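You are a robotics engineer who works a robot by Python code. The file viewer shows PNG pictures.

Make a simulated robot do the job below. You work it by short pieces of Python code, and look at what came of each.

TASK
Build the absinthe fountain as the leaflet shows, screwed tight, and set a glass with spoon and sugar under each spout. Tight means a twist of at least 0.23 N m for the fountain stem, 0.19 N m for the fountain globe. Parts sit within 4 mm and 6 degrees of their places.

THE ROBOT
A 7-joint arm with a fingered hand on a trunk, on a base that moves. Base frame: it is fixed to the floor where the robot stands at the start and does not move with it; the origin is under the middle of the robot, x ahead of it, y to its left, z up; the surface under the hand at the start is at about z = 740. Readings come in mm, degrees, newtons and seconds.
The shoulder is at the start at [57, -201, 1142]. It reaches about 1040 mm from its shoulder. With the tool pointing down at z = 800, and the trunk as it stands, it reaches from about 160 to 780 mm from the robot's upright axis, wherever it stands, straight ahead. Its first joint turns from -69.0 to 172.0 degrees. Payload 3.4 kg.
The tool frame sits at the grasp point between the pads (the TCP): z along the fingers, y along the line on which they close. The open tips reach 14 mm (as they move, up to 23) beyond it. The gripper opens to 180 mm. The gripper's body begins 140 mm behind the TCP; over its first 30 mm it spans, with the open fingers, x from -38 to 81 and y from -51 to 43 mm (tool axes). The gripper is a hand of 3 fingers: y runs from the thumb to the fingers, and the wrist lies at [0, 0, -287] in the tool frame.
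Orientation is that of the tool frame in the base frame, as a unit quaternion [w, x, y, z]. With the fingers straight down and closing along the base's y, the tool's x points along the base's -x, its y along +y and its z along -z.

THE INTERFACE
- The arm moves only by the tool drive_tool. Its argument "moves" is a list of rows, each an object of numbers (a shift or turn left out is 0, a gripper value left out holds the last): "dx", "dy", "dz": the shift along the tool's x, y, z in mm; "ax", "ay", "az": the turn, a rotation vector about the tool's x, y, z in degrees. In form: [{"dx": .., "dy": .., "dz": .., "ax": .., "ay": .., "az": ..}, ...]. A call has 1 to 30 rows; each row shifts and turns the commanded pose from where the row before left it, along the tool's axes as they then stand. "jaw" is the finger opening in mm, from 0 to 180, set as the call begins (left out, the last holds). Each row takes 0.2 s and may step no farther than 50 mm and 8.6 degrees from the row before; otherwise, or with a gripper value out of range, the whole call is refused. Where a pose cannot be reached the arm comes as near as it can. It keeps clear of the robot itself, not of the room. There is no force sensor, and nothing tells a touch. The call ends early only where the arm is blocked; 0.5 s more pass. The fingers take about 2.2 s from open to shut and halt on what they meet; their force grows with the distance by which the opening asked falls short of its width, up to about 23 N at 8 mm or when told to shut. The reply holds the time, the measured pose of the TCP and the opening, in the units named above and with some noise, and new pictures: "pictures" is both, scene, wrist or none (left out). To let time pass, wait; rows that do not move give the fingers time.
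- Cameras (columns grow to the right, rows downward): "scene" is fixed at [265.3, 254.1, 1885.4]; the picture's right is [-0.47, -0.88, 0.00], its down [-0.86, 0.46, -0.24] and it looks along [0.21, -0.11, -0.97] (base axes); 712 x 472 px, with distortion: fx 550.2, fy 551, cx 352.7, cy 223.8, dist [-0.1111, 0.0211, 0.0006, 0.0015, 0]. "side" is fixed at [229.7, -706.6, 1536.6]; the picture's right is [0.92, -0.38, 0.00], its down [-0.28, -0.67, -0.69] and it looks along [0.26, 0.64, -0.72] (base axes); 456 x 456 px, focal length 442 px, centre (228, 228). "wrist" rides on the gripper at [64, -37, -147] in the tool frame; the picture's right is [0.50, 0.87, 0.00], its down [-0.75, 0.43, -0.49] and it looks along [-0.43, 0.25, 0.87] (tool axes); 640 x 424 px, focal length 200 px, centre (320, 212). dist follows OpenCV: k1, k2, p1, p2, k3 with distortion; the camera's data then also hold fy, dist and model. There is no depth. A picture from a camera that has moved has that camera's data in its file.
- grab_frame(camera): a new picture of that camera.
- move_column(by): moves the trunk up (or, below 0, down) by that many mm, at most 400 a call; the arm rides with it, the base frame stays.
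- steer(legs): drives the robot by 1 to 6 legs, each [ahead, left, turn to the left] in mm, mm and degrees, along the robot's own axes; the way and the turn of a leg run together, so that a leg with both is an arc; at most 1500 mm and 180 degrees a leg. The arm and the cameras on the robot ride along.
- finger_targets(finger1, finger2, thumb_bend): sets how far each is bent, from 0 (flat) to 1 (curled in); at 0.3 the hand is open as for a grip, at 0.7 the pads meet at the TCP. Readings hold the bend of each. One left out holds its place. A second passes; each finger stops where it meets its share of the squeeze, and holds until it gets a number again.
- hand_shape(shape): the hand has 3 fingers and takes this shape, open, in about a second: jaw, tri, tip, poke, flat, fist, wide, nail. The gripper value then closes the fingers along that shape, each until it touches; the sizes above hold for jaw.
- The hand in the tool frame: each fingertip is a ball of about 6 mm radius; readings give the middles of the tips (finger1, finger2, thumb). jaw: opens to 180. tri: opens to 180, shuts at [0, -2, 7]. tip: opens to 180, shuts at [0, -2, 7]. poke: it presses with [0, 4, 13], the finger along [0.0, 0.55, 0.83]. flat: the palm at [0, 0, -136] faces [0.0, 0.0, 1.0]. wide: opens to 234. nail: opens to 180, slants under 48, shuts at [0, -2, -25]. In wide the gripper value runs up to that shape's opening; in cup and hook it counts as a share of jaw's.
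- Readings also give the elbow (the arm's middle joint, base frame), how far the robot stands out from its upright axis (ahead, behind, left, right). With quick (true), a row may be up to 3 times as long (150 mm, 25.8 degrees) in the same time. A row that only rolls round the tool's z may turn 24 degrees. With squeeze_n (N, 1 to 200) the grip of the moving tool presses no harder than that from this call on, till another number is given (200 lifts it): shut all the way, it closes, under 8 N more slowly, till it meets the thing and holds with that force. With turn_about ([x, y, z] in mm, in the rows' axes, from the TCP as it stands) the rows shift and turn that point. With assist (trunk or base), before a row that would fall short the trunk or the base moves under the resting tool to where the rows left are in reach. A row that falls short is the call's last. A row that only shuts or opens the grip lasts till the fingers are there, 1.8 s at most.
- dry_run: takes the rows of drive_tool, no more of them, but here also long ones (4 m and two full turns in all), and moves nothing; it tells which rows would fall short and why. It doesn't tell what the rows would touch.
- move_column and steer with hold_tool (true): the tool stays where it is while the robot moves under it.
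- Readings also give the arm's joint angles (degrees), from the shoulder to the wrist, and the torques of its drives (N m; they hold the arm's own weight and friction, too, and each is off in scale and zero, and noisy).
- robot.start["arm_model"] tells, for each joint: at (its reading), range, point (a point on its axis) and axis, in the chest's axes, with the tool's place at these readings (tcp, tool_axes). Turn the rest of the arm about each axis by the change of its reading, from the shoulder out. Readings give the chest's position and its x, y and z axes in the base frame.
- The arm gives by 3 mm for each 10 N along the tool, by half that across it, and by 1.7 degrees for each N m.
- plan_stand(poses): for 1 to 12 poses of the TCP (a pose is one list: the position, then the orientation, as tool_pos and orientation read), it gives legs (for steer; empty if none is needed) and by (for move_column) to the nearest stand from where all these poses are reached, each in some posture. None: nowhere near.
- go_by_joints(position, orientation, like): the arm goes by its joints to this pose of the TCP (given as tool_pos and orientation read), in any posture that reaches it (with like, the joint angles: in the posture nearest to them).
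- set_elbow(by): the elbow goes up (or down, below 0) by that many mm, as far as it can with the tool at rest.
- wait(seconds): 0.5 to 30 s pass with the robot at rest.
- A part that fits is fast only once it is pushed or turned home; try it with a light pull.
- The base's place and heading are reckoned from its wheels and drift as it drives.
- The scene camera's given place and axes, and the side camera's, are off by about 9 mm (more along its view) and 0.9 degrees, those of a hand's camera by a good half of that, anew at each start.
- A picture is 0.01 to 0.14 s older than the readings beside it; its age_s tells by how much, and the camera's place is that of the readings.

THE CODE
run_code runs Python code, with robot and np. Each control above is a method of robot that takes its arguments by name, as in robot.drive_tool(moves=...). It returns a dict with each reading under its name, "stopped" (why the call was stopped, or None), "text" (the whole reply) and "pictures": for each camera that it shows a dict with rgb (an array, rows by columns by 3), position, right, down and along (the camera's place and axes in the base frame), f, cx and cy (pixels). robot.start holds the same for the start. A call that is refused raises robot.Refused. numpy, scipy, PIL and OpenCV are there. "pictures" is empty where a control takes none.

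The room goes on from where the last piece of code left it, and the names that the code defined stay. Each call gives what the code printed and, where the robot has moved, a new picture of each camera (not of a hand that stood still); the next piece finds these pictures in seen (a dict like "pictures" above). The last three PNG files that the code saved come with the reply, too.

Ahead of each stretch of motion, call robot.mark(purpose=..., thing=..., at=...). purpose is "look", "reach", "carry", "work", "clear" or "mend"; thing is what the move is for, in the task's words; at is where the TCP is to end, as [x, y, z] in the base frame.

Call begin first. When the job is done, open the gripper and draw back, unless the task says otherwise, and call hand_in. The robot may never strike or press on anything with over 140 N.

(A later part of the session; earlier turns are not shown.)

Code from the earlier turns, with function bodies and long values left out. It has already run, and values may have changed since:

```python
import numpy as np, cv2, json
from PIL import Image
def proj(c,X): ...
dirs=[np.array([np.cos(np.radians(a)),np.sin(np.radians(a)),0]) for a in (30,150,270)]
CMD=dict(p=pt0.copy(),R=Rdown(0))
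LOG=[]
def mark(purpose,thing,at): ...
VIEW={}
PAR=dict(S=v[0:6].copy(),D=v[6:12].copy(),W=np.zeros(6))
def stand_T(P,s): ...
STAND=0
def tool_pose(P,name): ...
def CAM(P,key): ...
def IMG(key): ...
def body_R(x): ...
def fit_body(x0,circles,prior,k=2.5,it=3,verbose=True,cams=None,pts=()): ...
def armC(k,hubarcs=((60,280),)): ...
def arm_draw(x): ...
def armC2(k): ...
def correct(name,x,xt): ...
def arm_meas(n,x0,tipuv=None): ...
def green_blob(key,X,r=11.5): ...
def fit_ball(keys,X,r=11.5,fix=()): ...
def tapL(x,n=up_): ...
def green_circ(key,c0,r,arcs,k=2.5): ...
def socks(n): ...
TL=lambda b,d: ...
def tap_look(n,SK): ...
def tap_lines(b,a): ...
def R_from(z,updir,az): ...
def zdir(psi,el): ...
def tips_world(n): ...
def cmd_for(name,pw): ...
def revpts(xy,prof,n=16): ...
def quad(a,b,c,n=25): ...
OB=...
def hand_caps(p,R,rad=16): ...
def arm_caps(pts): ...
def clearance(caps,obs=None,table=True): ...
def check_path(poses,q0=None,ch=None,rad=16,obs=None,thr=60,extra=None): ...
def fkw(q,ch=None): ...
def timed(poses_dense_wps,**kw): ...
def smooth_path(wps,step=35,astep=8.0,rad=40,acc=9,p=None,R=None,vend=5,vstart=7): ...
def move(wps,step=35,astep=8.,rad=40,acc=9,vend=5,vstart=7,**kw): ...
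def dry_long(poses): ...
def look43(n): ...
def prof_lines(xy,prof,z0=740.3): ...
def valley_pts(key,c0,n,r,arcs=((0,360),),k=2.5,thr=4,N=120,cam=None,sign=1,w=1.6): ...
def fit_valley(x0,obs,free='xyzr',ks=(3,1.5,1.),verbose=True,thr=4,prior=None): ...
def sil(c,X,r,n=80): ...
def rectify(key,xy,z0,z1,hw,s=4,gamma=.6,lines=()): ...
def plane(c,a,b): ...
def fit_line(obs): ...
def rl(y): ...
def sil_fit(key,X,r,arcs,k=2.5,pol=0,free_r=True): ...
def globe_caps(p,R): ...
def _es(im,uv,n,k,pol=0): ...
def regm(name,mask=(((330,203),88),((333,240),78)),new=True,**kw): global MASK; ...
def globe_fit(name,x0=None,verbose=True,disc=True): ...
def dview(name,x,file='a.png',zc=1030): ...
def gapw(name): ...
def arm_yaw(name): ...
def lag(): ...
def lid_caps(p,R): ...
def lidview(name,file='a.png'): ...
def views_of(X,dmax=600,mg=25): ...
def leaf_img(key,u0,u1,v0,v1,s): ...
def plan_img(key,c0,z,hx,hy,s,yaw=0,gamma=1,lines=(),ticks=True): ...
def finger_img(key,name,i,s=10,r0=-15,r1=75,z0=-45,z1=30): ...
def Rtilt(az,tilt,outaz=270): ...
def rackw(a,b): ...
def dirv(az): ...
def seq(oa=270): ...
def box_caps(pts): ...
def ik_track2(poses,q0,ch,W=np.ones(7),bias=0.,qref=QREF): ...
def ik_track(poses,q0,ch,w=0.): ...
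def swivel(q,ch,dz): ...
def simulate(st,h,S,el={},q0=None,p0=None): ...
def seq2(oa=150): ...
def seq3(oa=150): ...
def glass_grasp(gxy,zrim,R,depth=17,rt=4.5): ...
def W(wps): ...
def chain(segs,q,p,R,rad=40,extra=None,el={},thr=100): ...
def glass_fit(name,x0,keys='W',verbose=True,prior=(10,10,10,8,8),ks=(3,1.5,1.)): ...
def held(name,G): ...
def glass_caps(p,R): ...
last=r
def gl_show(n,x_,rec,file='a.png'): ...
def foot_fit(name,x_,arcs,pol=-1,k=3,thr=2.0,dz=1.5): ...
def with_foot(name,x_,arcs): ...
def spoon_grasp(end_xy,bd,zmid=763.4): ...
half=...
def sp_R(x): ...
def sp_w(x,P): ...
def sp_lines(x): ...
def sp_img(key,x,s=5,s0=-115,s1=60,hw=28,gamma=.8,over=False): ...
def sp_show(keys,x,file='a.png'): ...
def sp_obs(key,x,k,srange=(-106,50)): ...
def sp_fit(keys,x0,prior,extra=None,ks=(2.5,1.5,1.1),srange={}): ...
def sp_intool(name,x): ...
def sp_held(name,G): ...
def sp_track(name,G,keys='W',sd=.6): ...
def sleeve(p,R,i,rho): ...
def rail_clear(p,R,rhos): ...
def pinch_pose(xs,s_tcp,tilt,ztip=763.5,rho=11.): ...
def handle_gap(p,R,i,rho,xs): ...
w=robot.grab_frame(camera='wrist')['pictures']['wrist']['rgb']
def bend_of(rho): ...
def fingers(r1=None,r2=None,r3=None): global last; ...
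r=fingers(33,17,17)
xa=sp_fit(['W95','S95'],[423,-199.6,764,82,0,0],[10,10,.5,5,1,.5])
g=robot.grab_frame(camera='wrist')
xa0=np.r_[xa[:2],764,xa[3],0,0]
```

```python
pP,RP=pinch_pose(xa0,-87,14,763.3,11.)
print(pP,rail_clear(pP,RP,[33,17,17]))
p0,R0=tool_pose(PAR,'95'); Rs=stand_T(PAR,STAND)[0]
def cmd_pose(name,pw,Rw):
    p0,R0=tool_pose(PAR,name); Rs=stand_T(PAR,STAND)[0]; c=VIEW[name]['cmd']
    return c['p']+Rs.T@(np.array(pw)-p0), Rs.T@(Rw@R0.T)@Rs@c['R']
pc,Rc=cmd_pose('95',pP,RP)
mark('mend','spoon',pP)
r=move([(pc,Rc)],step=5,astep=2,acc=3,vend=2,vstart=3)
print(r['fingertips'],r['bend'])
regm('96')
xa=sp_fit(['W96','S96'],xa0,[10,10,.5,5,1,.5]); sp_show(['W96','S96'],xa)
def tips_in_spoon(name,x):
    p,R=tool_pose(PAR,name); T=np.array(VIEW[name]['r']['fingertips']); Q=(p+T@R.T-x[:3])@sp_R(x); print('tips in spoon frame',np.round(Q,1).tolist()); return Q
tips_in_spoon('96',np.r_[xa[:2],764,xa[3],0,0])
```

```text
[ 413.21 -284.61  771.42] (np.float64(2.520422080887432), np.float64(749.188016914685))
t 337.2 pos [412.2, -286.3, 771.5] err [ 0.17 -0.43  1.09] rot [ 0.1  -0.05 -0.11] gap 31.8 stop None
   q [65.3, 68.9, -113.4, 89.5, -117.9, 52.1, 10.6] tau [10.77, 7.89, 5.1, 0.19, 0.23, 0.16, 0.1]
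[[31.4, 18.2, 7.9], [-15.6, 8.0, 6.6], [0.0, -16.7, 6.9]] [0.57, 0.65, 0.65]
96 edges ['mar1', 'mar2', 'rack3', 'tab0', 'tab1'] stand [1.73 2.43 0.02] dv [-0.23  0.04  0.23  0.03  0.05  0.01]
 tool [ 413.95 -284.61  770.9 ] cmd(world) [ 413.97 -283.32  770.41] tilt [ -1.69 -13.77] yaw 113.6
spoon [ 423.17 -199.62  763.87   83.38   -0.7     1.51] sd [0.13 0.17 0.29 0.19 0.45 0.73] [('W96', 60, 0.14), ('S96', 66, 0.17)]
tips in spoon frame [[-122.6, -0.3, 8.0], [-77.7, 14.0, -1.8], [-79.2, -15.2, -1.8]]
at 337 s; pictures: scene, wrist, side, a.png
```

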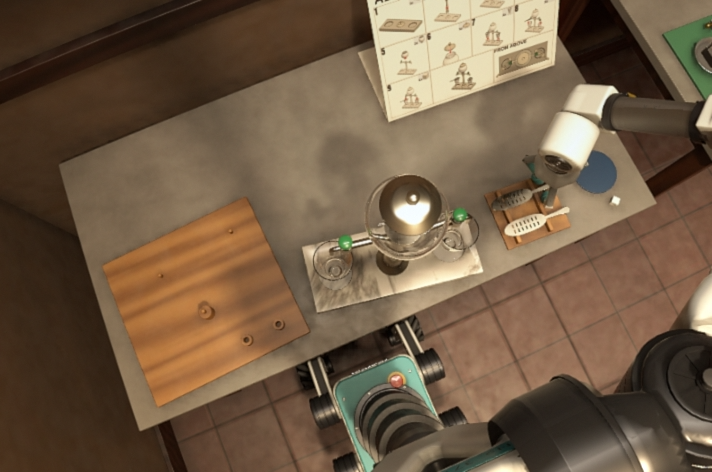

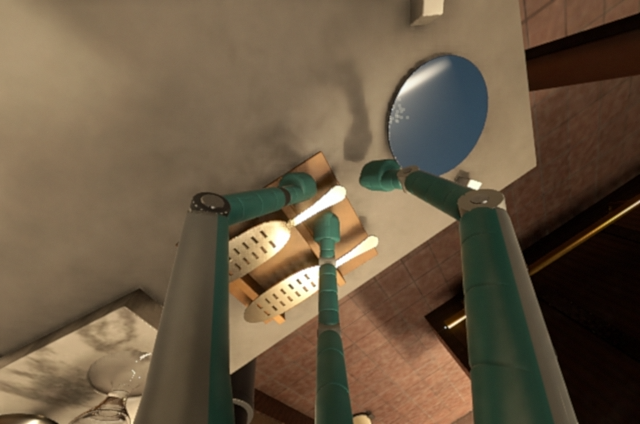

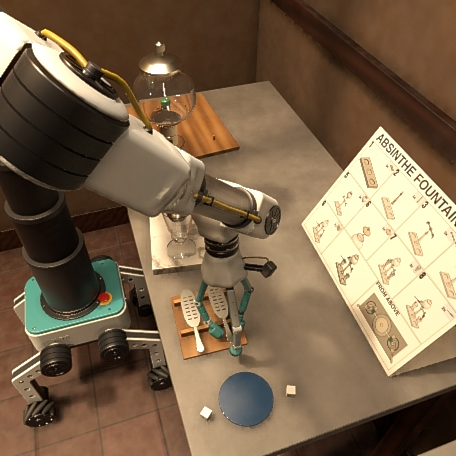

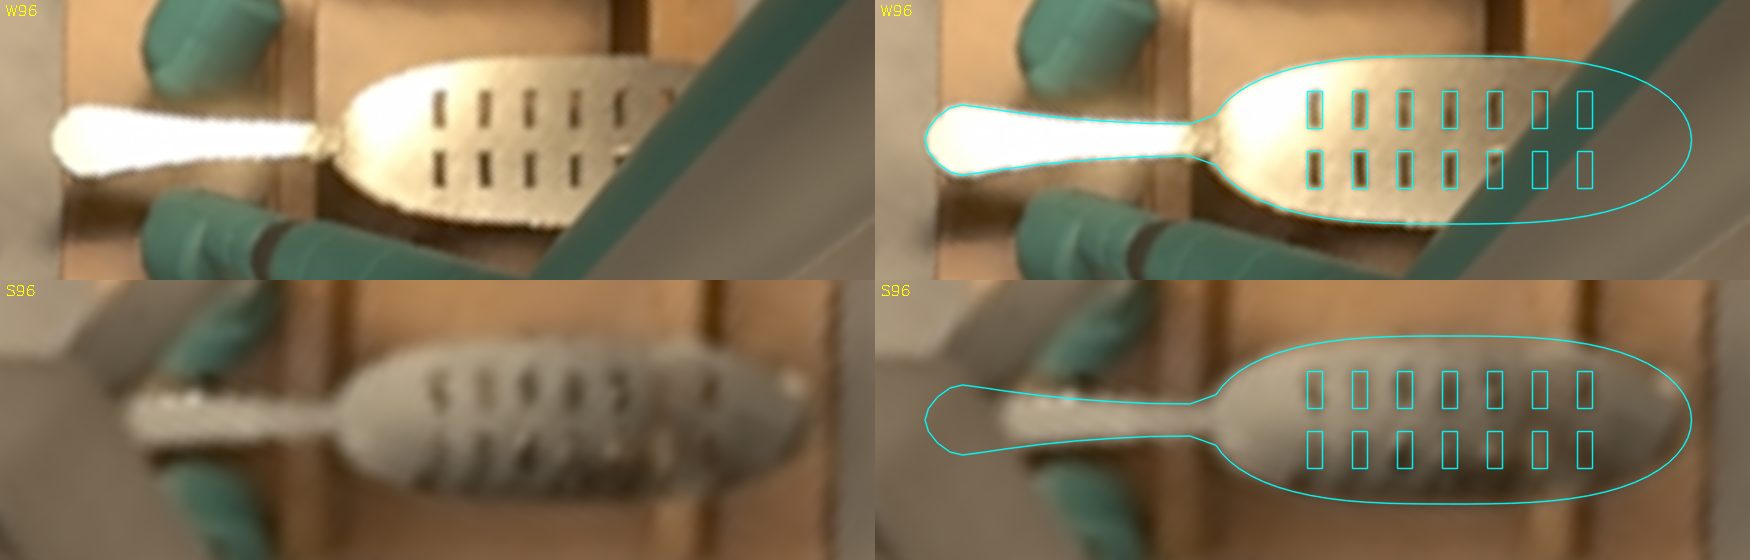

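```python
p94,R94=tool_pose(PAR,'94')
for dz in (4,6,8,10,12,14):
    pit=-np.degrees(np.arcsin(dz/128.)); x=np.array([423.0,-199.6,764+dz*(25/128.),82,pit,0])
    print(dz,[handle_gap(p94,R94,i,rho,x)[0] for i,rho in enumerate((5.1,5.7,8.5))])
def crop(key,uv,r,s=8):
    im=IMG(key); u,v=map(int,uv); return np.array(Image.fromarray(im[v-r:v+r,u-r:u+r].astype(np.uint8)).resize((2*r*s,2*r*s),Image.BICUBIC))
def padover(name,rhos,r=60,s=7):
    C=CAM(PAR,'W'+name); p,R=tool_pose(PAR,name); uv=(335,205); im=crop('W'+name,uv,r,s).copy(); im2=im.copy()
    T=np.array(VIEW[name]['r']['fingertips'])
    for i in range(3):
        c=p+R@T[i]; q=(proj(C,c[None])[0]-np.array(uv)+r+.5)*s; d=(c-C['position'] if 'position' in C else None)
        cv2.circle(im2,tuple(int(a) for a in q),int(6*200/168*s),(255,255,0),1); cv2.circle(im2,tuple(int(a) for a in q),2,(255,0,0),-1)
    return np.hstack([im,im2])
print(CAM(PAR,'W96').keys() if isinstance(CAM(PAR,'W96'),dict) else CAM(PAR,'W96'))
Image.fromarray(np.vstack([padover('94',None),padover('96',None)])).save('a.png')
```

```text
4 [np.float64(-1.6), np.float64(-4.0), np.float64(-1.7)]
6 [np.float64(-1.0), np.float64(-3.5), np.float64(-0.6)]
8 [np.float64(0.3), np.float64(-2.2), np.float64(0.9)]
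10 [np.float64(1.7), np.float64(-0.6), np.float64(2.1)]
12 [np.float64(2.8), np.float64(0.4), np.float64(3.3)]
14 [np.float64(4.2), np.float64(1.6), np.float64(4.7)]
dict_keys(['R', 't', 'fx', 'fy', 'cx', 'cy', 'dist'])
Traceback (most recent call last):
  File "code183", line 15, in <module>
    Image.fromarray(np.vstack([padover('94',None),padover('96',None)])).save('a.png')
                               ~~~~~~~^^^^^^^^^^^
  File "code183", line 8, in padover
    C=CAM(PAR,'W'+name); p,R=tool_pose(PAR,name); uv=(335,205); im=crop('W'+name,uv,r,s).copy(); im2=im.copy()
                                                                   ~~~~^^^^^^^^^^^^^^^^^
  File "code183", line 6, in crop
    im=IMG(key); u,v=map(int,uv); return np.array(Image.fromarray(im[v-r:v+r,u-r:u+r].astype(np.uint8)).resize((2*r*s,2*r*s),Image.BICUBIC))
                                                                  ~~^^^^^^^^^^^^^^^^^
KeyError: (slice(145, 265, None), slice(275, 395, None))
at 337 s; pictures: none, as the robot has not moved
```

```python
print(type(IMG('W96')), IMG('W96').keys())
def crop(key,uv,r,s=8):
    im=np.asarray(IMG(key)['rgb']); u,v=map(int,uv); return np.array(Image.fromarray(im[v-r:v+r,u-r:u+r].astype(np.uint8)).resize((2*r*s,2*r*s),Image.BICUBIC))
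def padover(name,r=60,s=7):
    C=CAM(PAR,'W'+name); p,R=tool_pose(PAR,name); uv=(335,205); im=crop('W'+name,uv,r,s).copy(); im2=im.copy()
    T=np.array(VIEW[name]['r']['fingertips'])
    f=lambda P:(proj(C,np.atleast_2d(P))-np.array(uv)+r+.5)*s
    for i in range(3):
        c=p+R@T[i]; q=f(c)[0]
        cv2.circle(im2,tuple(int(a) for a in q),int(6*200/168*s),(255,255,0),1); cv2.circle(im2,tuple(int(a) for a in q),2,(255,0,0),-1)
        core,sharp=sleeve(p,R,i,np.hypot(*T[i,:2])); cv2.polylines(im2,[f(sharp).astype(np.int32)],True,(255,0,255),1)
    return np.hstack([im,im2])
Image.fromarray(np.vstack([padover('94'),padover('96')])).save('a.png')
```

```text
<class 'dict'> dict_keys(['position', 'right', 'down', 'along', 'f', 'cx', 'cy', 'age_s', 'rgb', 'f32'])
at 337 s; pictures: a.png
```

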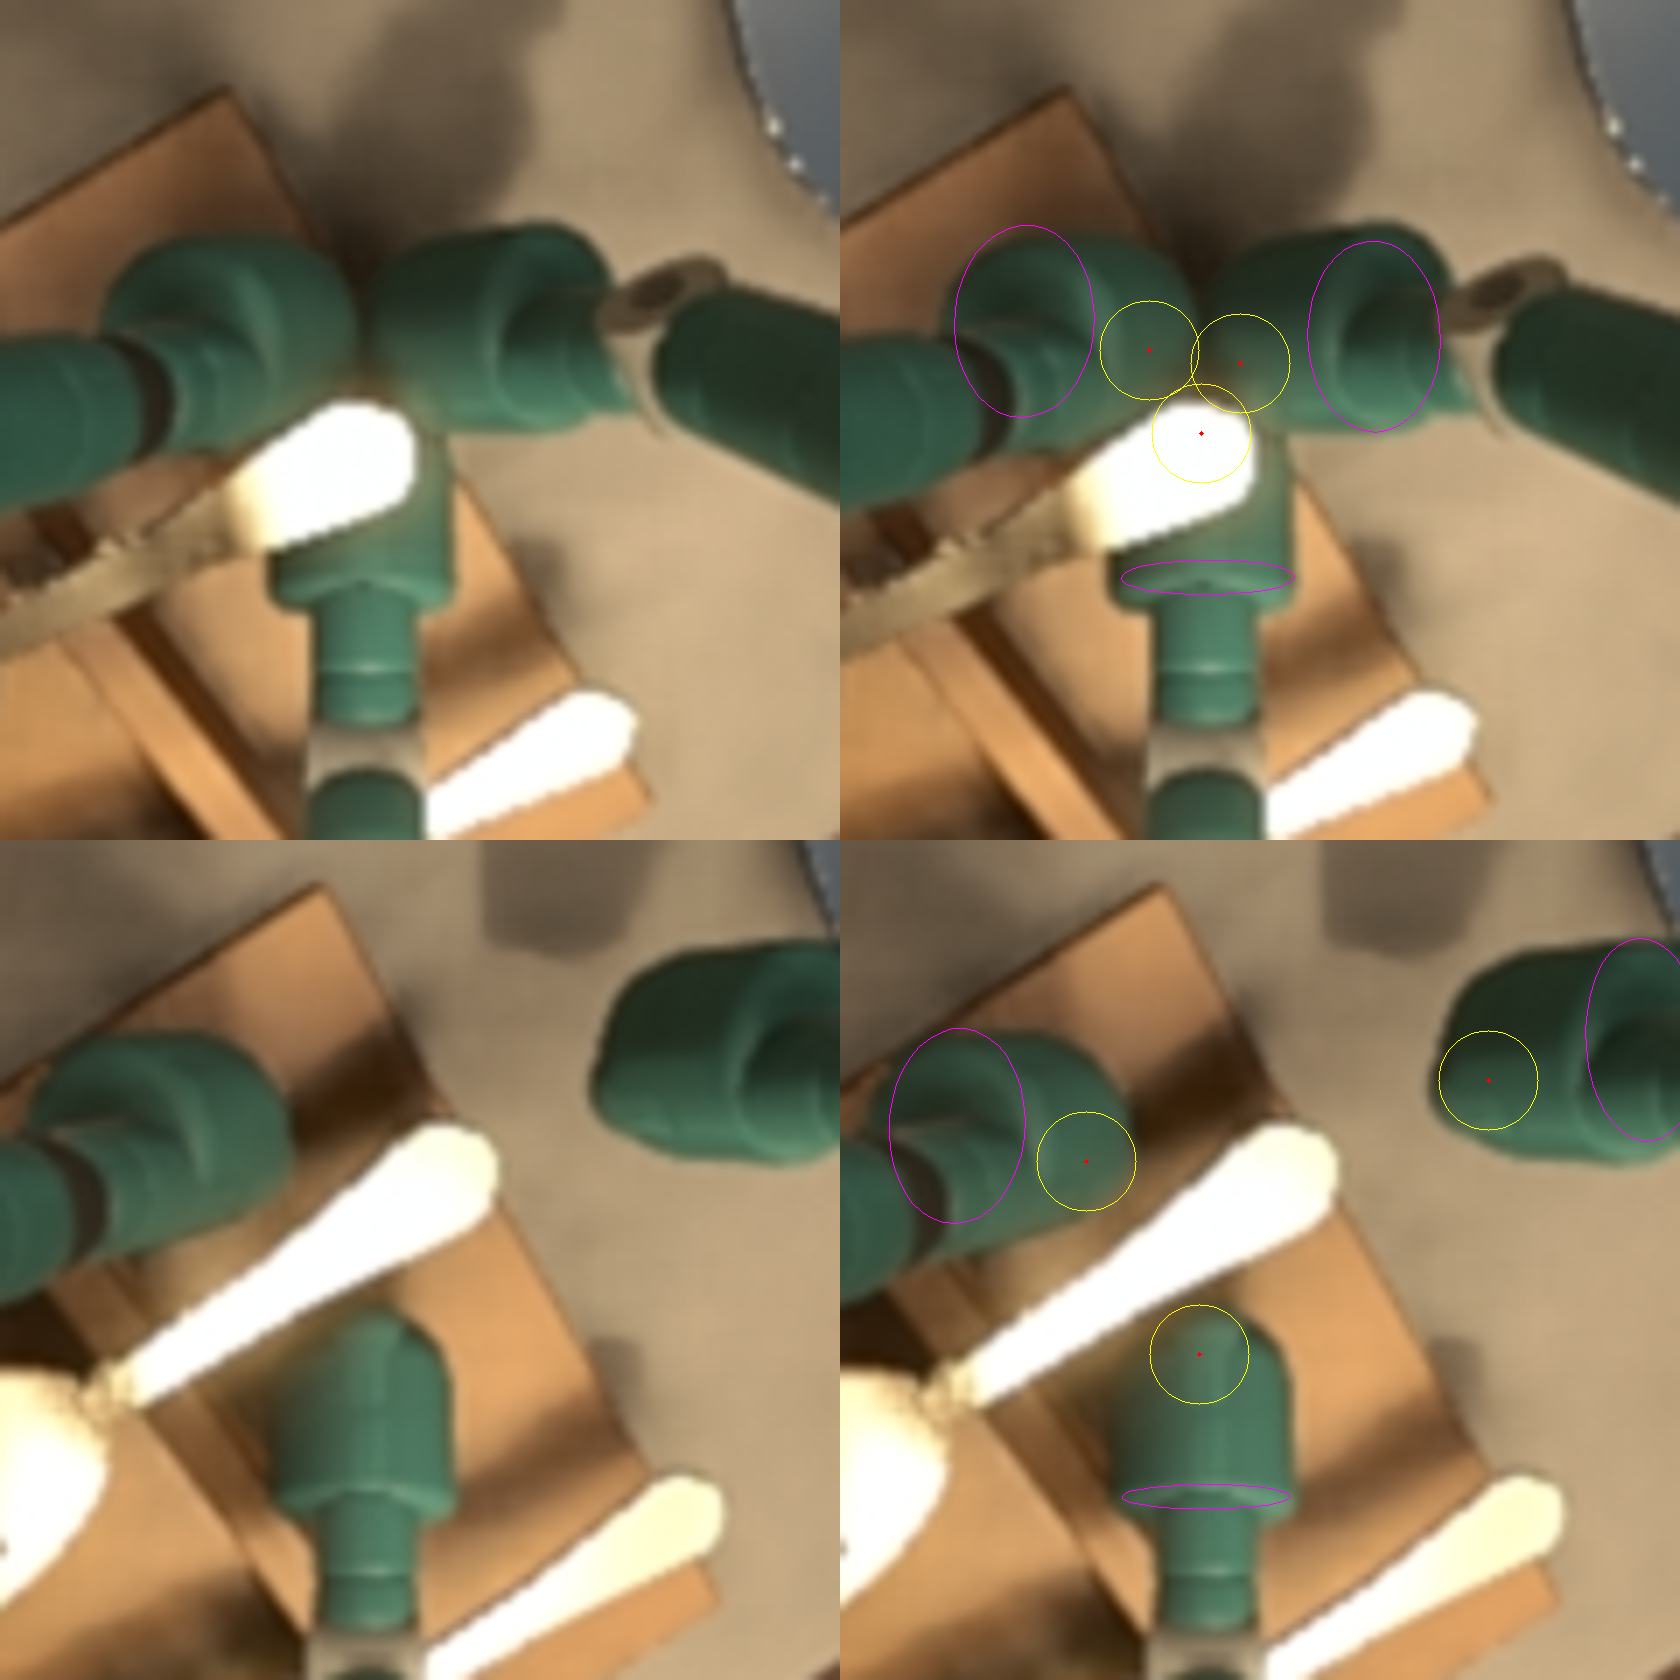

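```python
mark('mend','spoon',[413.9,-284.6,770.9])
r=fingers(None,9.3,9.3)
regm('97')
x=sp_fit(['W97','S97'],xa0,[10,10,3,5,5,3]); sp_show(['W97','S97'],x); tips_in_spoon('97',x)
Image.fromarray(padover('97')).save('b.png')
```

```text
tips [[31.4, 18.2, 7.9], [-9.3, 4.5, 7.5], [1.1, -13.0, 8.1]] rho [36.3 10.3 13. ] bend [0.57, 0.68, 0.68] None pos [412.2, -286.5, 771.5]
97 edges ['mar1', 'mar2', 'rack3', 'tab0', 'tab1'] stand [1.73 2.44 0.02] dv [-0.21 -0.03  0.28  0.05  0.05 -0.  ]
 tool [ 414.01 -284.87  770.92] cmd(world) [ 413.96 -283.32  770.41] tilt [ -1.72 -13.77] yaw 113.7
spoon [ 423.54 -201.29  763.95   83.21    0.06    1.74] sd [0.14 0.17 0.36 0.22 0.51 0.85] [('W97', 50, 0.11), ('S97', 58, 0.18)]
tips in spoon frame [[-121.2, 0.1, 8.2], [-80.3, 8.1, -1.9], [-80.8, -12.3, -1.8]]
at 338 s; pictures: scene, wrist, side, a.png, b.png
```

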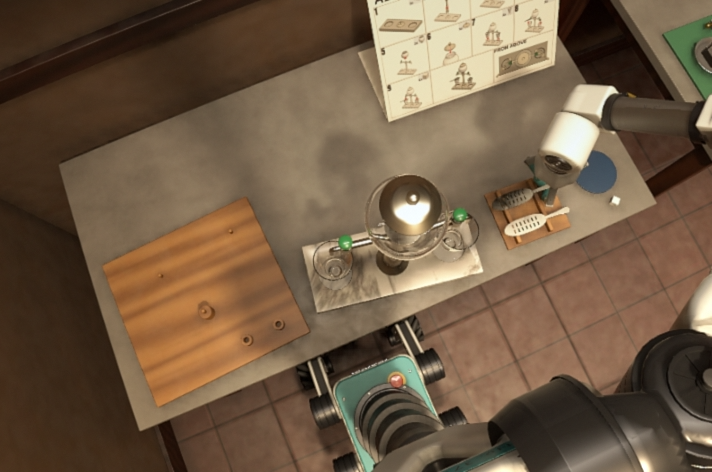

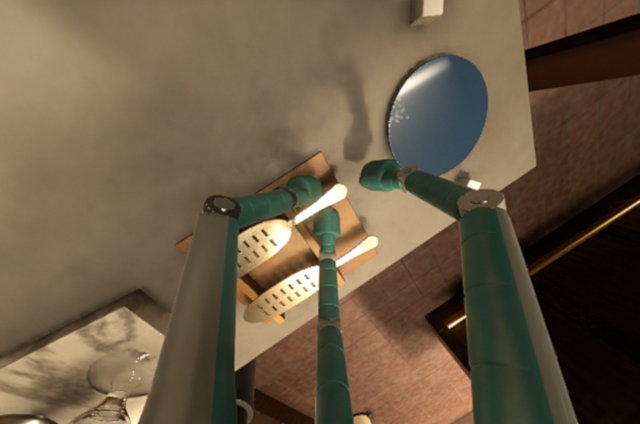

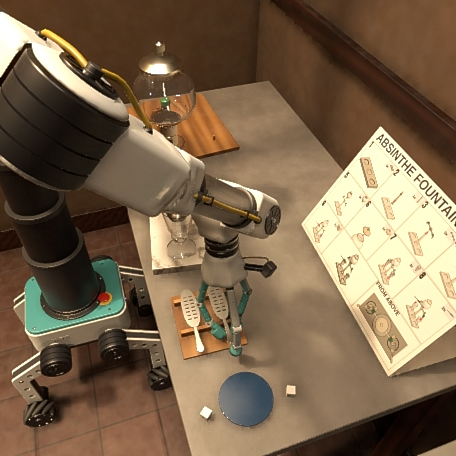

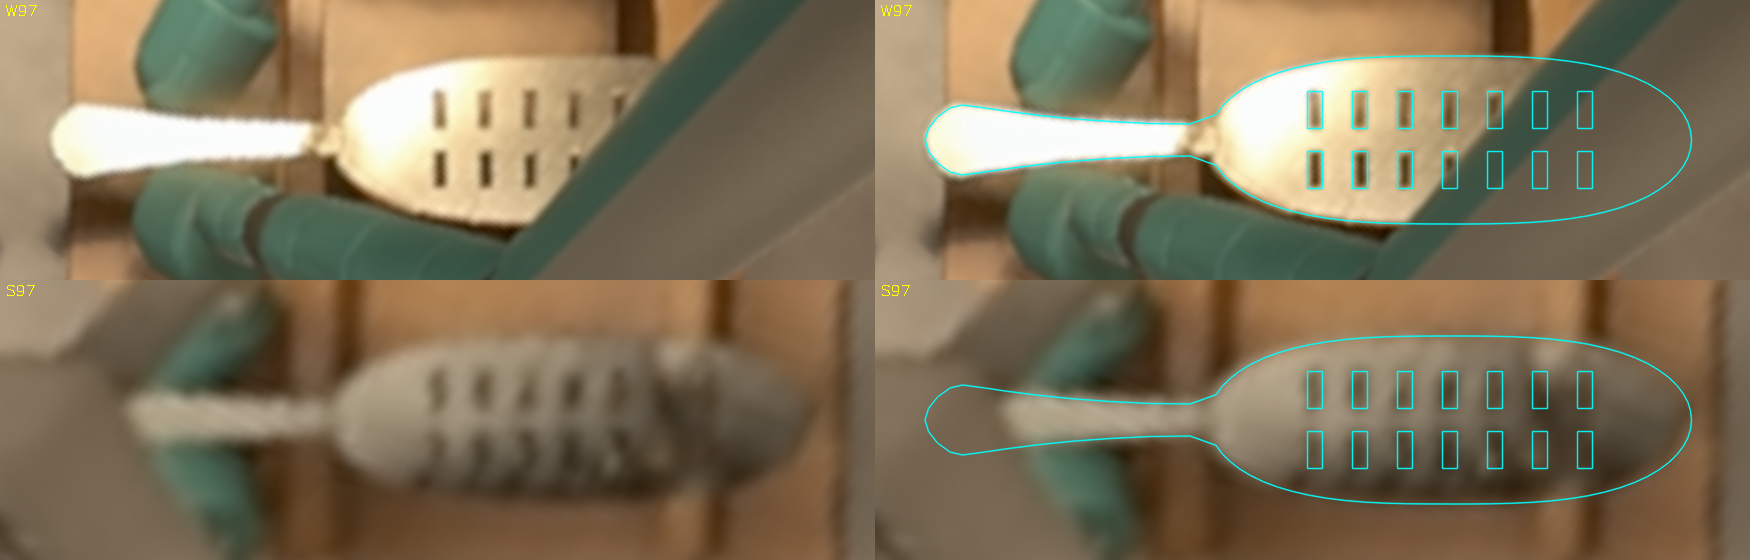

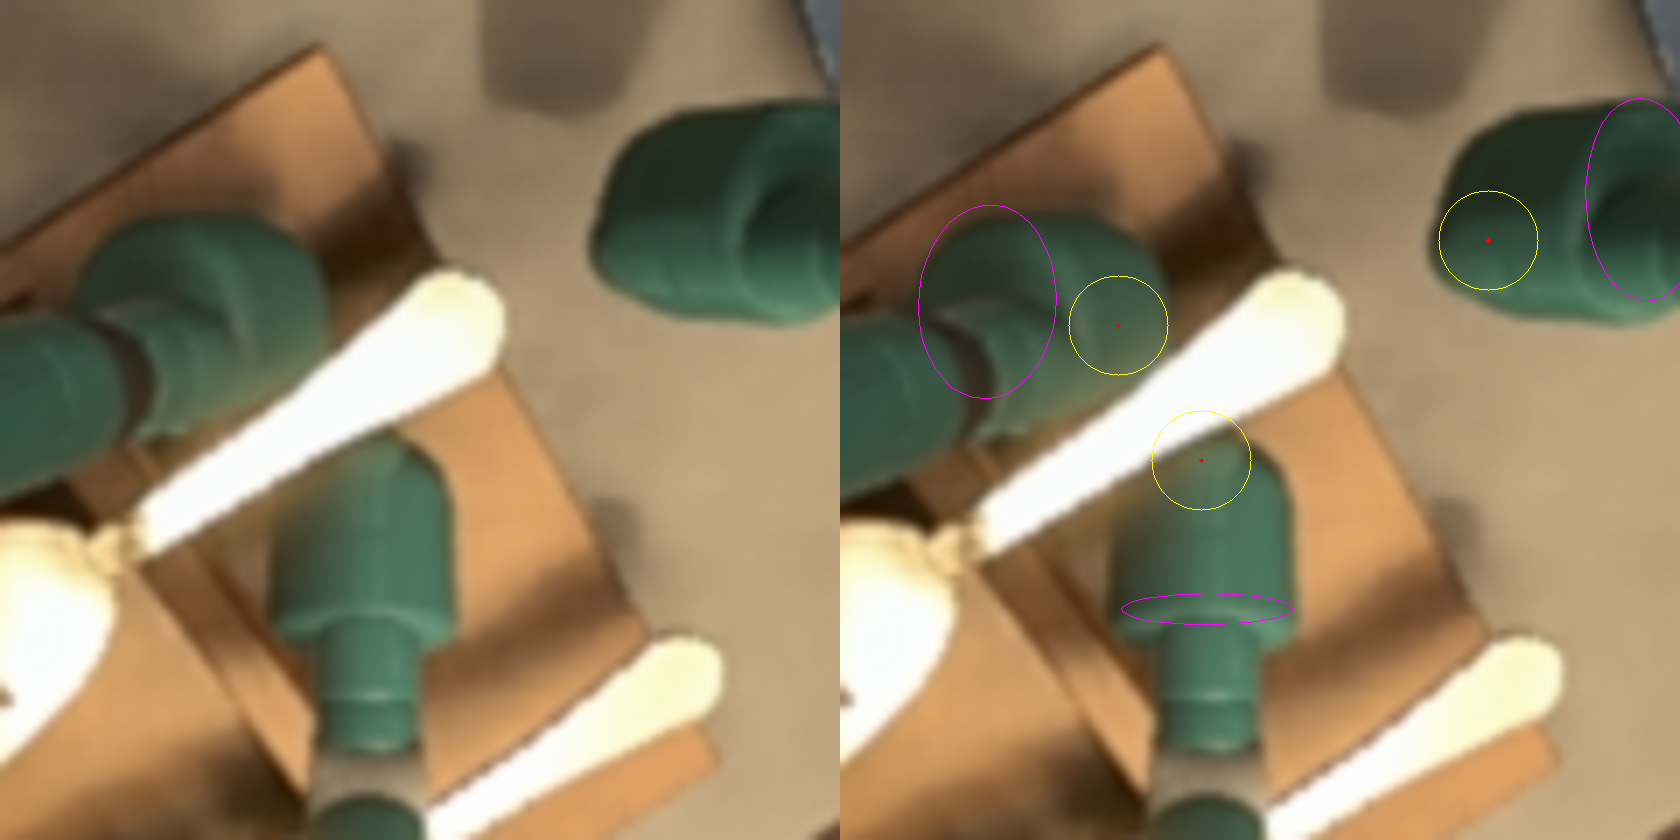

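```python
p,R=tool_pose(PAR,'97'); x97=np.r_[x[:2],764,x[3],0,0]
for rho in (26,24,23,22,21,20,19): print(rho,handle_gap(p,R,0,rho,x97))
r=fingers(21.,None,None)
regm('98')
x=sp_fit(['W98','S98'],x97,[10,10,5,5,5,3]); sp_show(['W98','S98'],x); tips_in_spoon('98',x)
Image.fromarray(padover('98')).save('b.png')
```

```text
26 (np.float64(2.9), array([-0.66, -0.03,  0.75]), array([-105. ,   -0. ,    0.4]))
24 (np.float64(1.4), array([-0.51, -0.04,  0.86]), array([-105. ,   -0. ,    0.4]))
23 (np.float64(0.7), array([-0.4 , -0.05,  0.92]), array([-105. ,   -0. ,    0.4]))
22 (np.float64(0.2), array([-0.25, -0.06,  0.97]), array([-105. ,   -0. ,    0.4]))
21 (np.float64(-0.3), array([-0.31,  0.17,  0.93]), array([-104.5,    1.6,    0.4]))
20 (np.float64(-0.9), array([-0.35,  0.13,  0.93]), array([-104. ,    2.7,    0.4]))
19 (np.float64(-1.4), array([-0.29,  0.34,  0.9 ]), array([-104. ,    2.7,    0.4]))
tips [[19.8, 11.5, 7.2], [-11.7, 5.4, 7.3], [-0.6, -10.2, 8.1]] rho [22.9 12.9 10.2] bend [0.62, 0.67, 0.68] None pos [412.2, -286.5, 771.4]
98 edges ['mar1', 'mar2', 'rack3', 'tab0', 'tab1'] stand [1.72 2.44 0.02] dv [-0.21 -0.03  0.28  0.03  0.05  0.  ]
 tool [ 413.99 -284.87  770.82] cmd(world) [ 413.94 -283.32  770.41] tilt [ -1.72 -13.79] yaw 113.7
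spoon [ 423.86 -201.47  763.28   82.88   -1.36    1.93] sd [0.14 0.22 0.34 0.24 0.56 0.9 ] [('W98', 46, 0.1), ('S98', 57, 0.17)]
tips in spoon frame [[-108.1, -0.4, 3.6], [-78.5, 9.9, -3.5], [-80.4, -9.2, -3.3]]
at 339 s; pictures: scene, wrist, side, a.png, b.png
```

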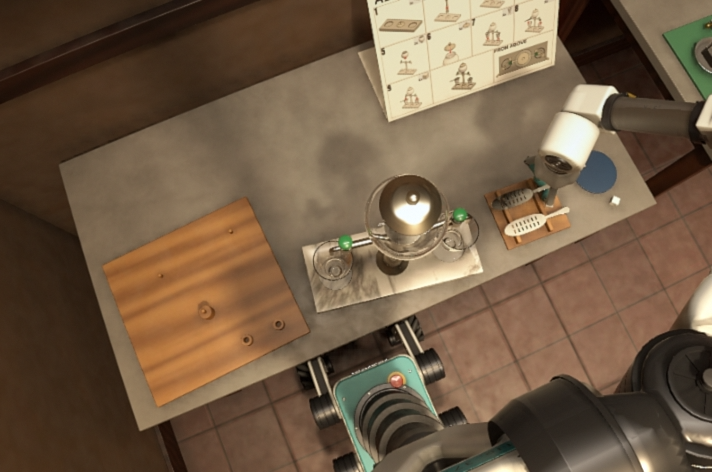

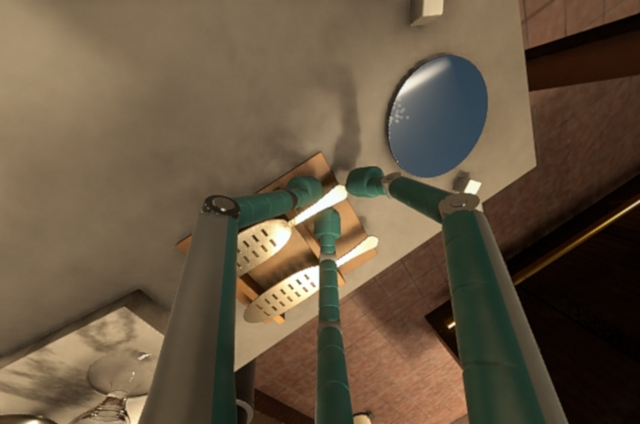

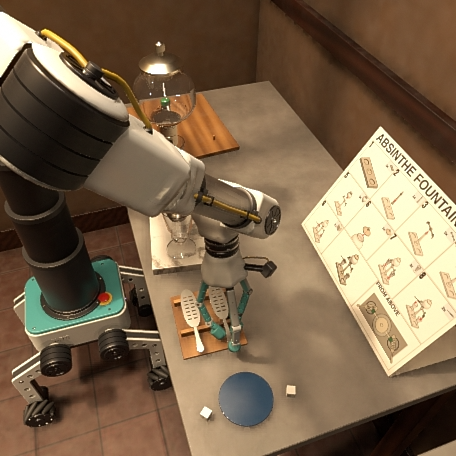

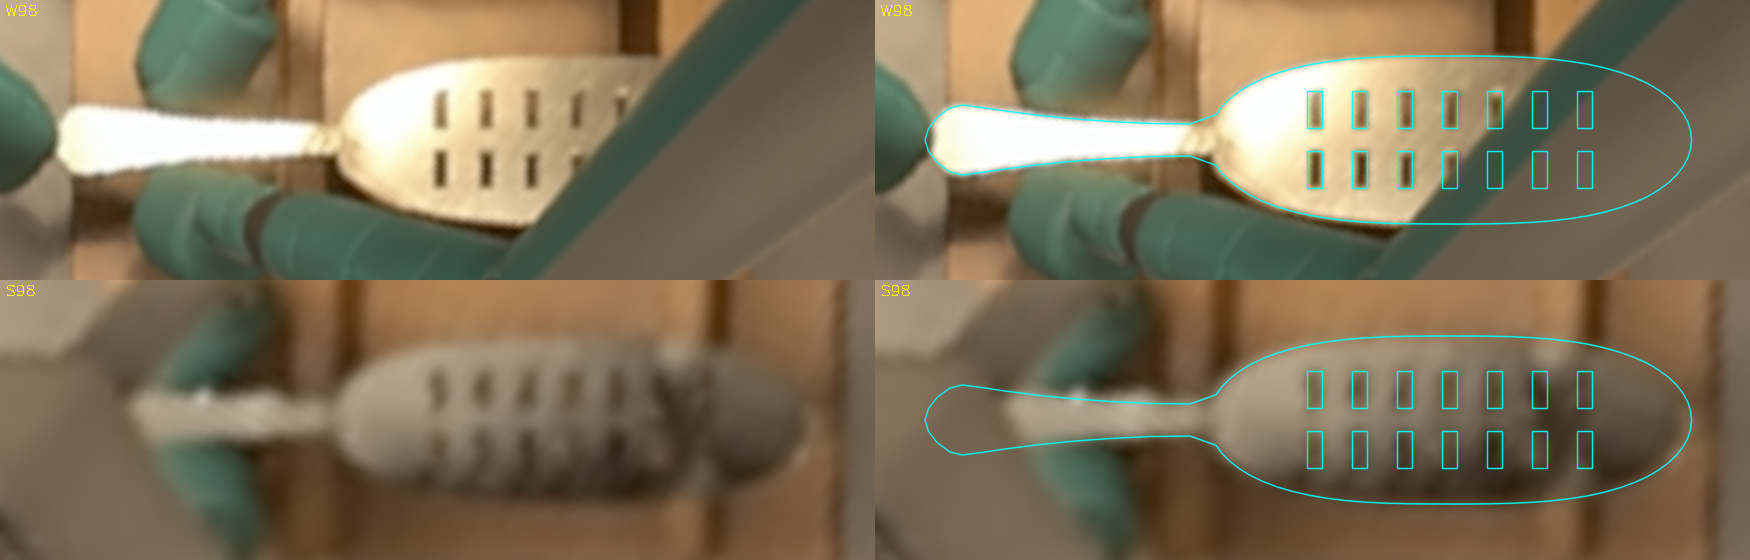

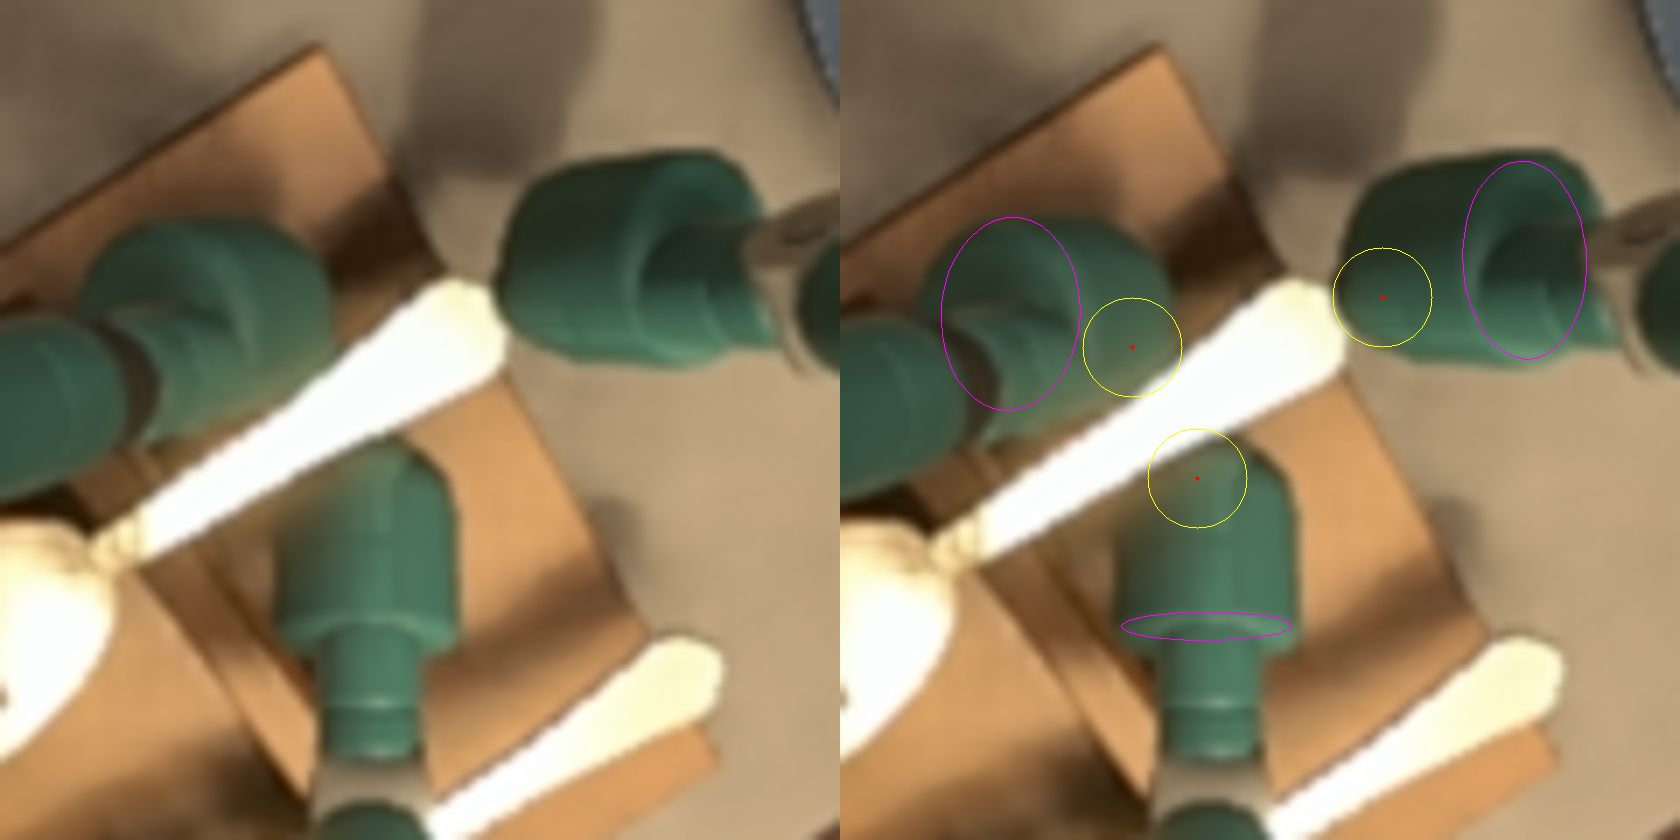

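```python
r=fingers(17.5,None,None)
regm('99')
x=sp_fit(['W99','S99'],x97,[10,10,5,5,5,3],srange={'W99':(-98,50)}); sp_show(['W99','S99'],x); tips_in_spoon('99',x)
Image.fromarray(np.hstack([crop('W'+k,(330,208),50,7) for k in('97','98','99')])).save('b.png')
```

```text
tips [[14.4, 10.2, 6.8], [-10.8, 5.9, 7.7], [0.1, -11.4, 6.7]] rho [17.6 12.3 11.4] bend [0.65, 0.67, 0.67] None pos [412.3, -286.5, 771.4]
99 edges ['mar1', 'mar2', 'rack3', 'tab0', 'tab1'] stand [1.71 2.44 0.02] dv [-0.21  0.01  0.27  0.03  0.04  0.01]
 tool [ 414.08 -284.86  770.81] cmd(world) [ 413.93 -283.32  770.41] tilt [ -1.72 -13.82] yaw 113.7
spoon [ 427.97 -201.66  767.34   80.09    2.33   -0.24] sd [0.12 0.18 0.3  0.23 0.53 0.83] [('W99', 37, 0.09), ('S99', 65, 0.15)]
tips in spoon frame [[-103.0, 0.1, 5.3], [-80.7, 10.1, -2.2], [-80.2, -10.4, -1.2]]
at 340 s; pictures: scene, wrist, side, a.png
```

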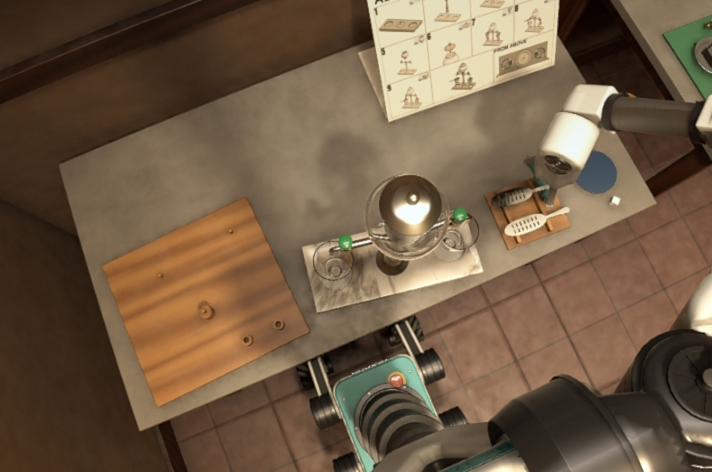

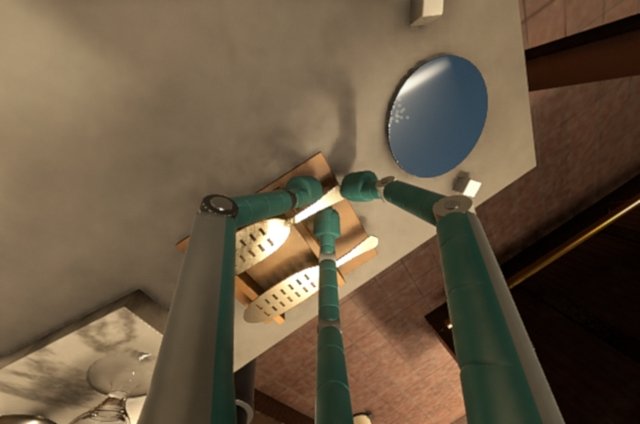

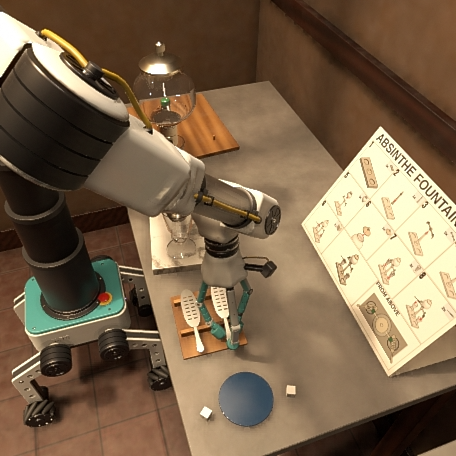

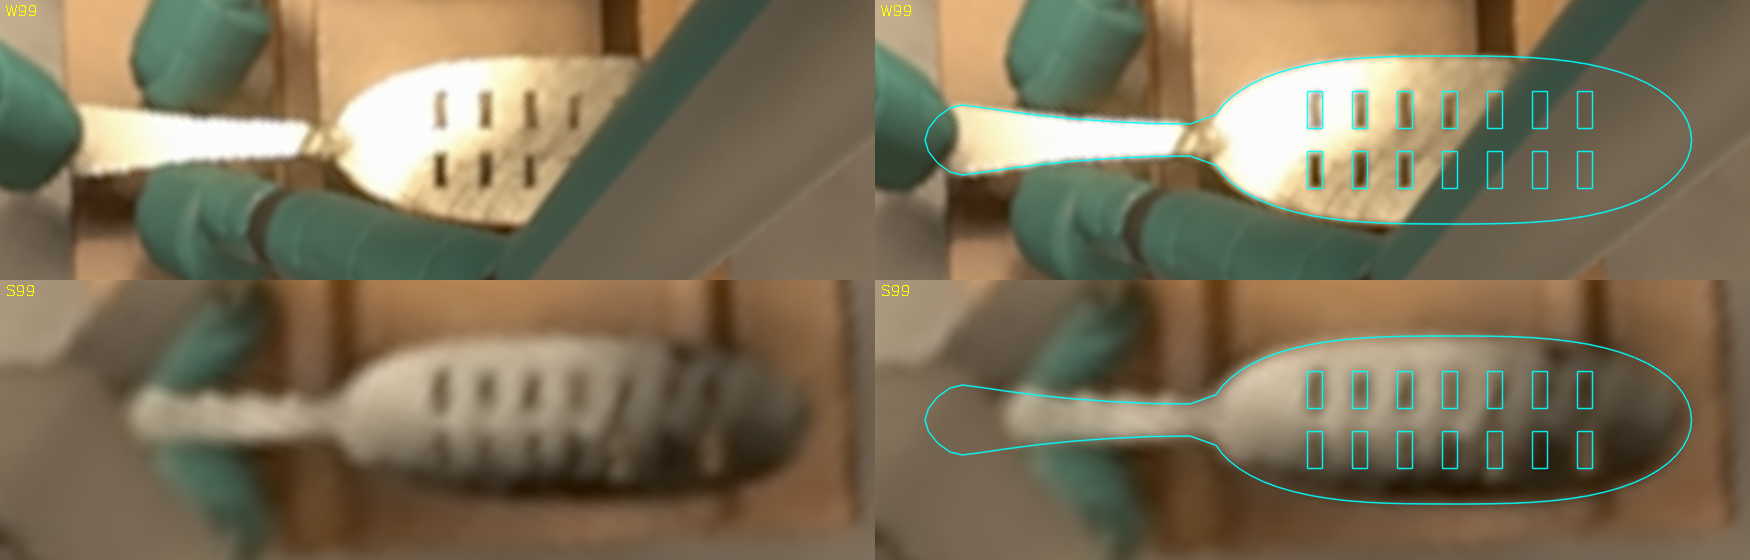

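```python
x99=x.copy(); G1=sp_intool('99',x99)
last=robot.wait(seconds=4)
regm('100')
x=sp_fit(['W100','S100'],x99,[10,10,5,5,5,3],srange={'W100':(-96,50)}); tips_in_spoon('100',x)
Image.fromarray(np.hstack([crop('W'+k,(310,218),70,6) for k in('99','100')])).save('b.png')
print(OB.keys() if isinstance(OB,dict) else OB)
```

```text
100 edges ['mar1', 'mar2', 'rack3', 'tab0', 'tab1'] stand [1.7  2.44 0.02] dv [-0.21 -0.01  0.25  0.03  0.05  0.  ]
 tool [ 414.06 -284.83  770.79] cmd(world) [ 413.92 -283.32  770.41] tilt [ -1.72 -13.82] yaw 113.7
spoon [ 427.77 -201.84  767.37   80.11    2.61   -0.15] sd [0.13 0.22 0.32 0.22 0.53 0.9 ] [('W100', 35, 0.18), ('S100', 67, 0.18)]
tips in spoon frame [[-102.7, -0.0, 5.8], [-80.5, 10.0, -1.9], [-79.9, -10.5, -0.8]]
dict_keys(['stem', 'arm', 'leaf', 'marble', 'rail', 'wall', 'globe', 'taps', 'gL', 'rack', 'gR'])
at 344 s; pictures: scene, wrist, side, b.png
```

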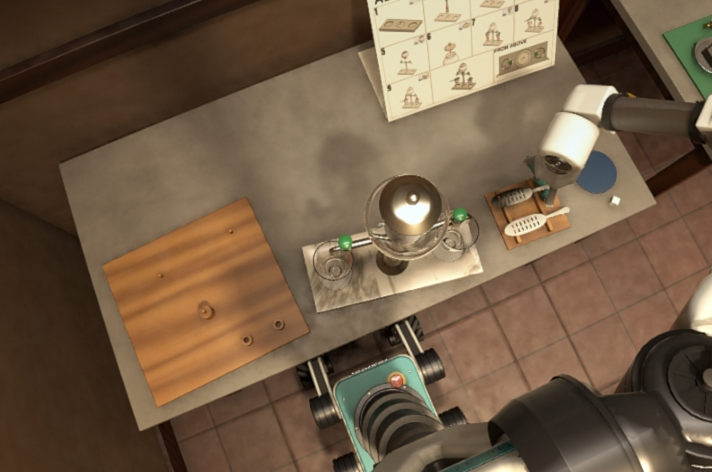

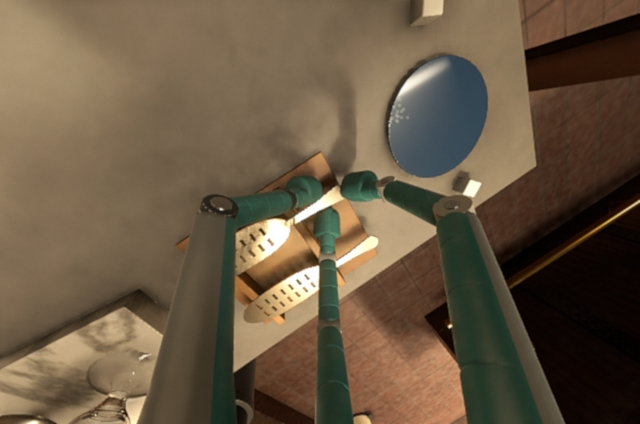

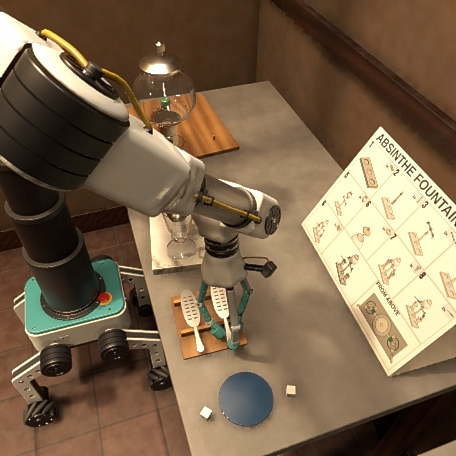

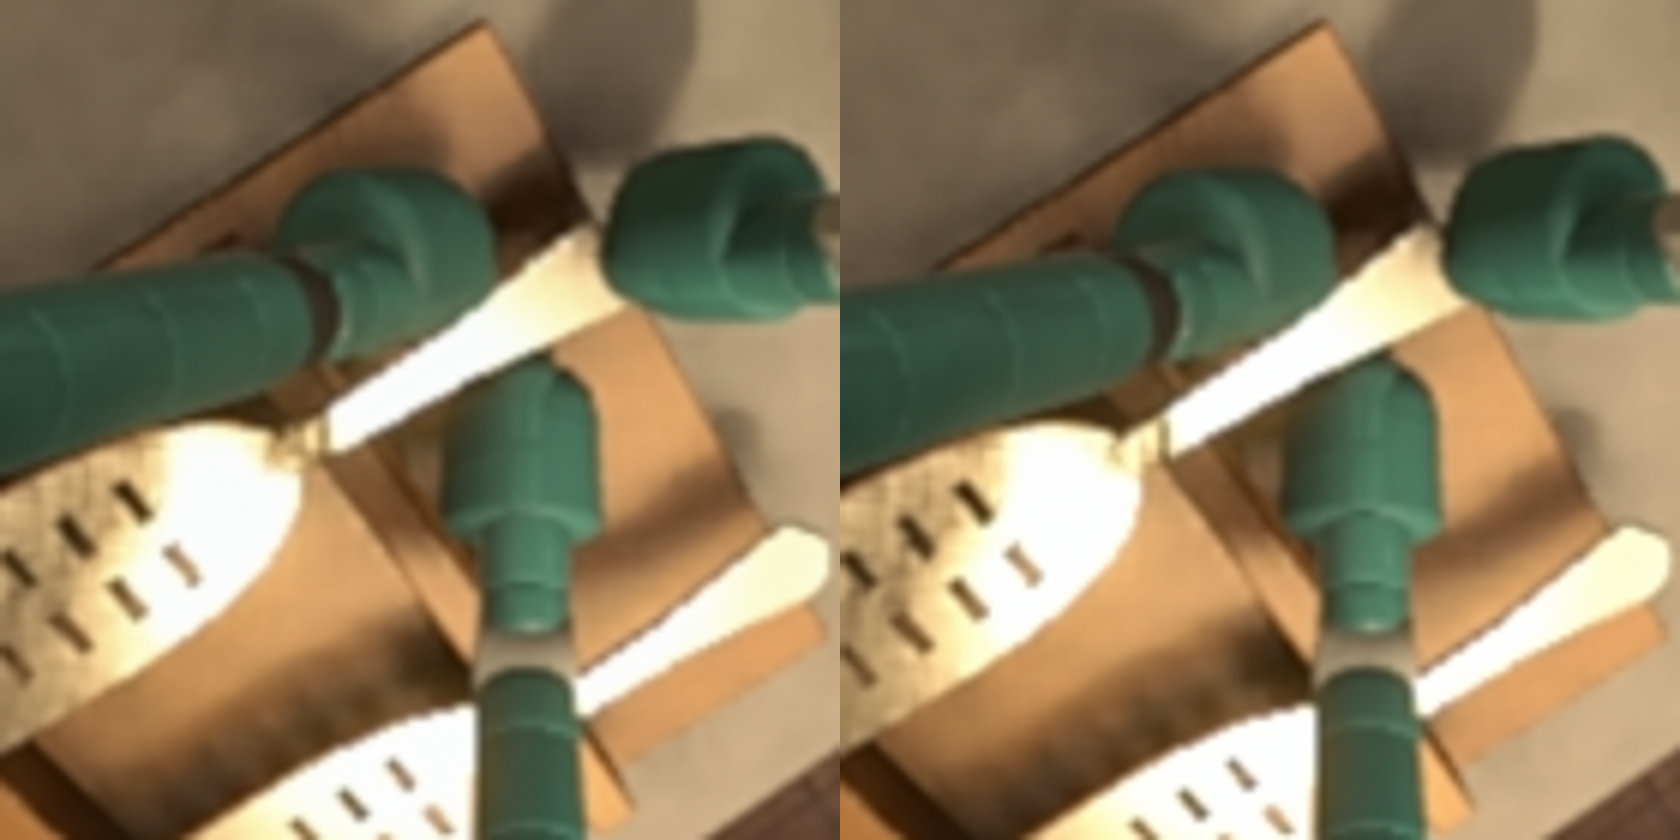

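```python
x100=(x+x99)/2; G1=sp_intool('100',x100); print(G1)
for k,v in OB.items(): print(k,np.shape(v),np.round(np.min(v,0)),np.round(np.max(v,0)))
```

```text
(array([-69.7 , -44.2 , -17.11]), array([[-0.8 , -0.54,  0.24],
       [-0.52,  0.84,  0.15],
       [-0.28, -0.01, -0.96]]))
stem (512, 3) [394.  53. 762.] [ 462.  121. 1017.]
arm (282, 3) [396. -33. 955.] [ 461.  206. 1026.]
leaf (625, 3) [ 661. -491.  746.] [ 856.  -57. 1007.]
marble (625, 3) [ 319. -100.  762.] [536. 273. 762.]
rail (235, 3) [944. 100. 997.] [ 994.  790. 1058.]
wall (1504, 3) [966. 100. 760.] [1016.  790. 1380.]
globe (672, 3) [ 366.   25. 1002.] [ 490.  149. 1196.]
taps (120, 3) [395. -17. 985.] [ 461.  189. 1025.]
gL (456, 3) [420. 166. 758.] [494. 239. 893.]
rack (99, 3) [ 319. -312.  766.] [ 457. -148.  766.]
gR (456, 3) [363. -67. 758.] [436.   7. 893.]
at 344 s; pictures: none, as the robot has not moved
```

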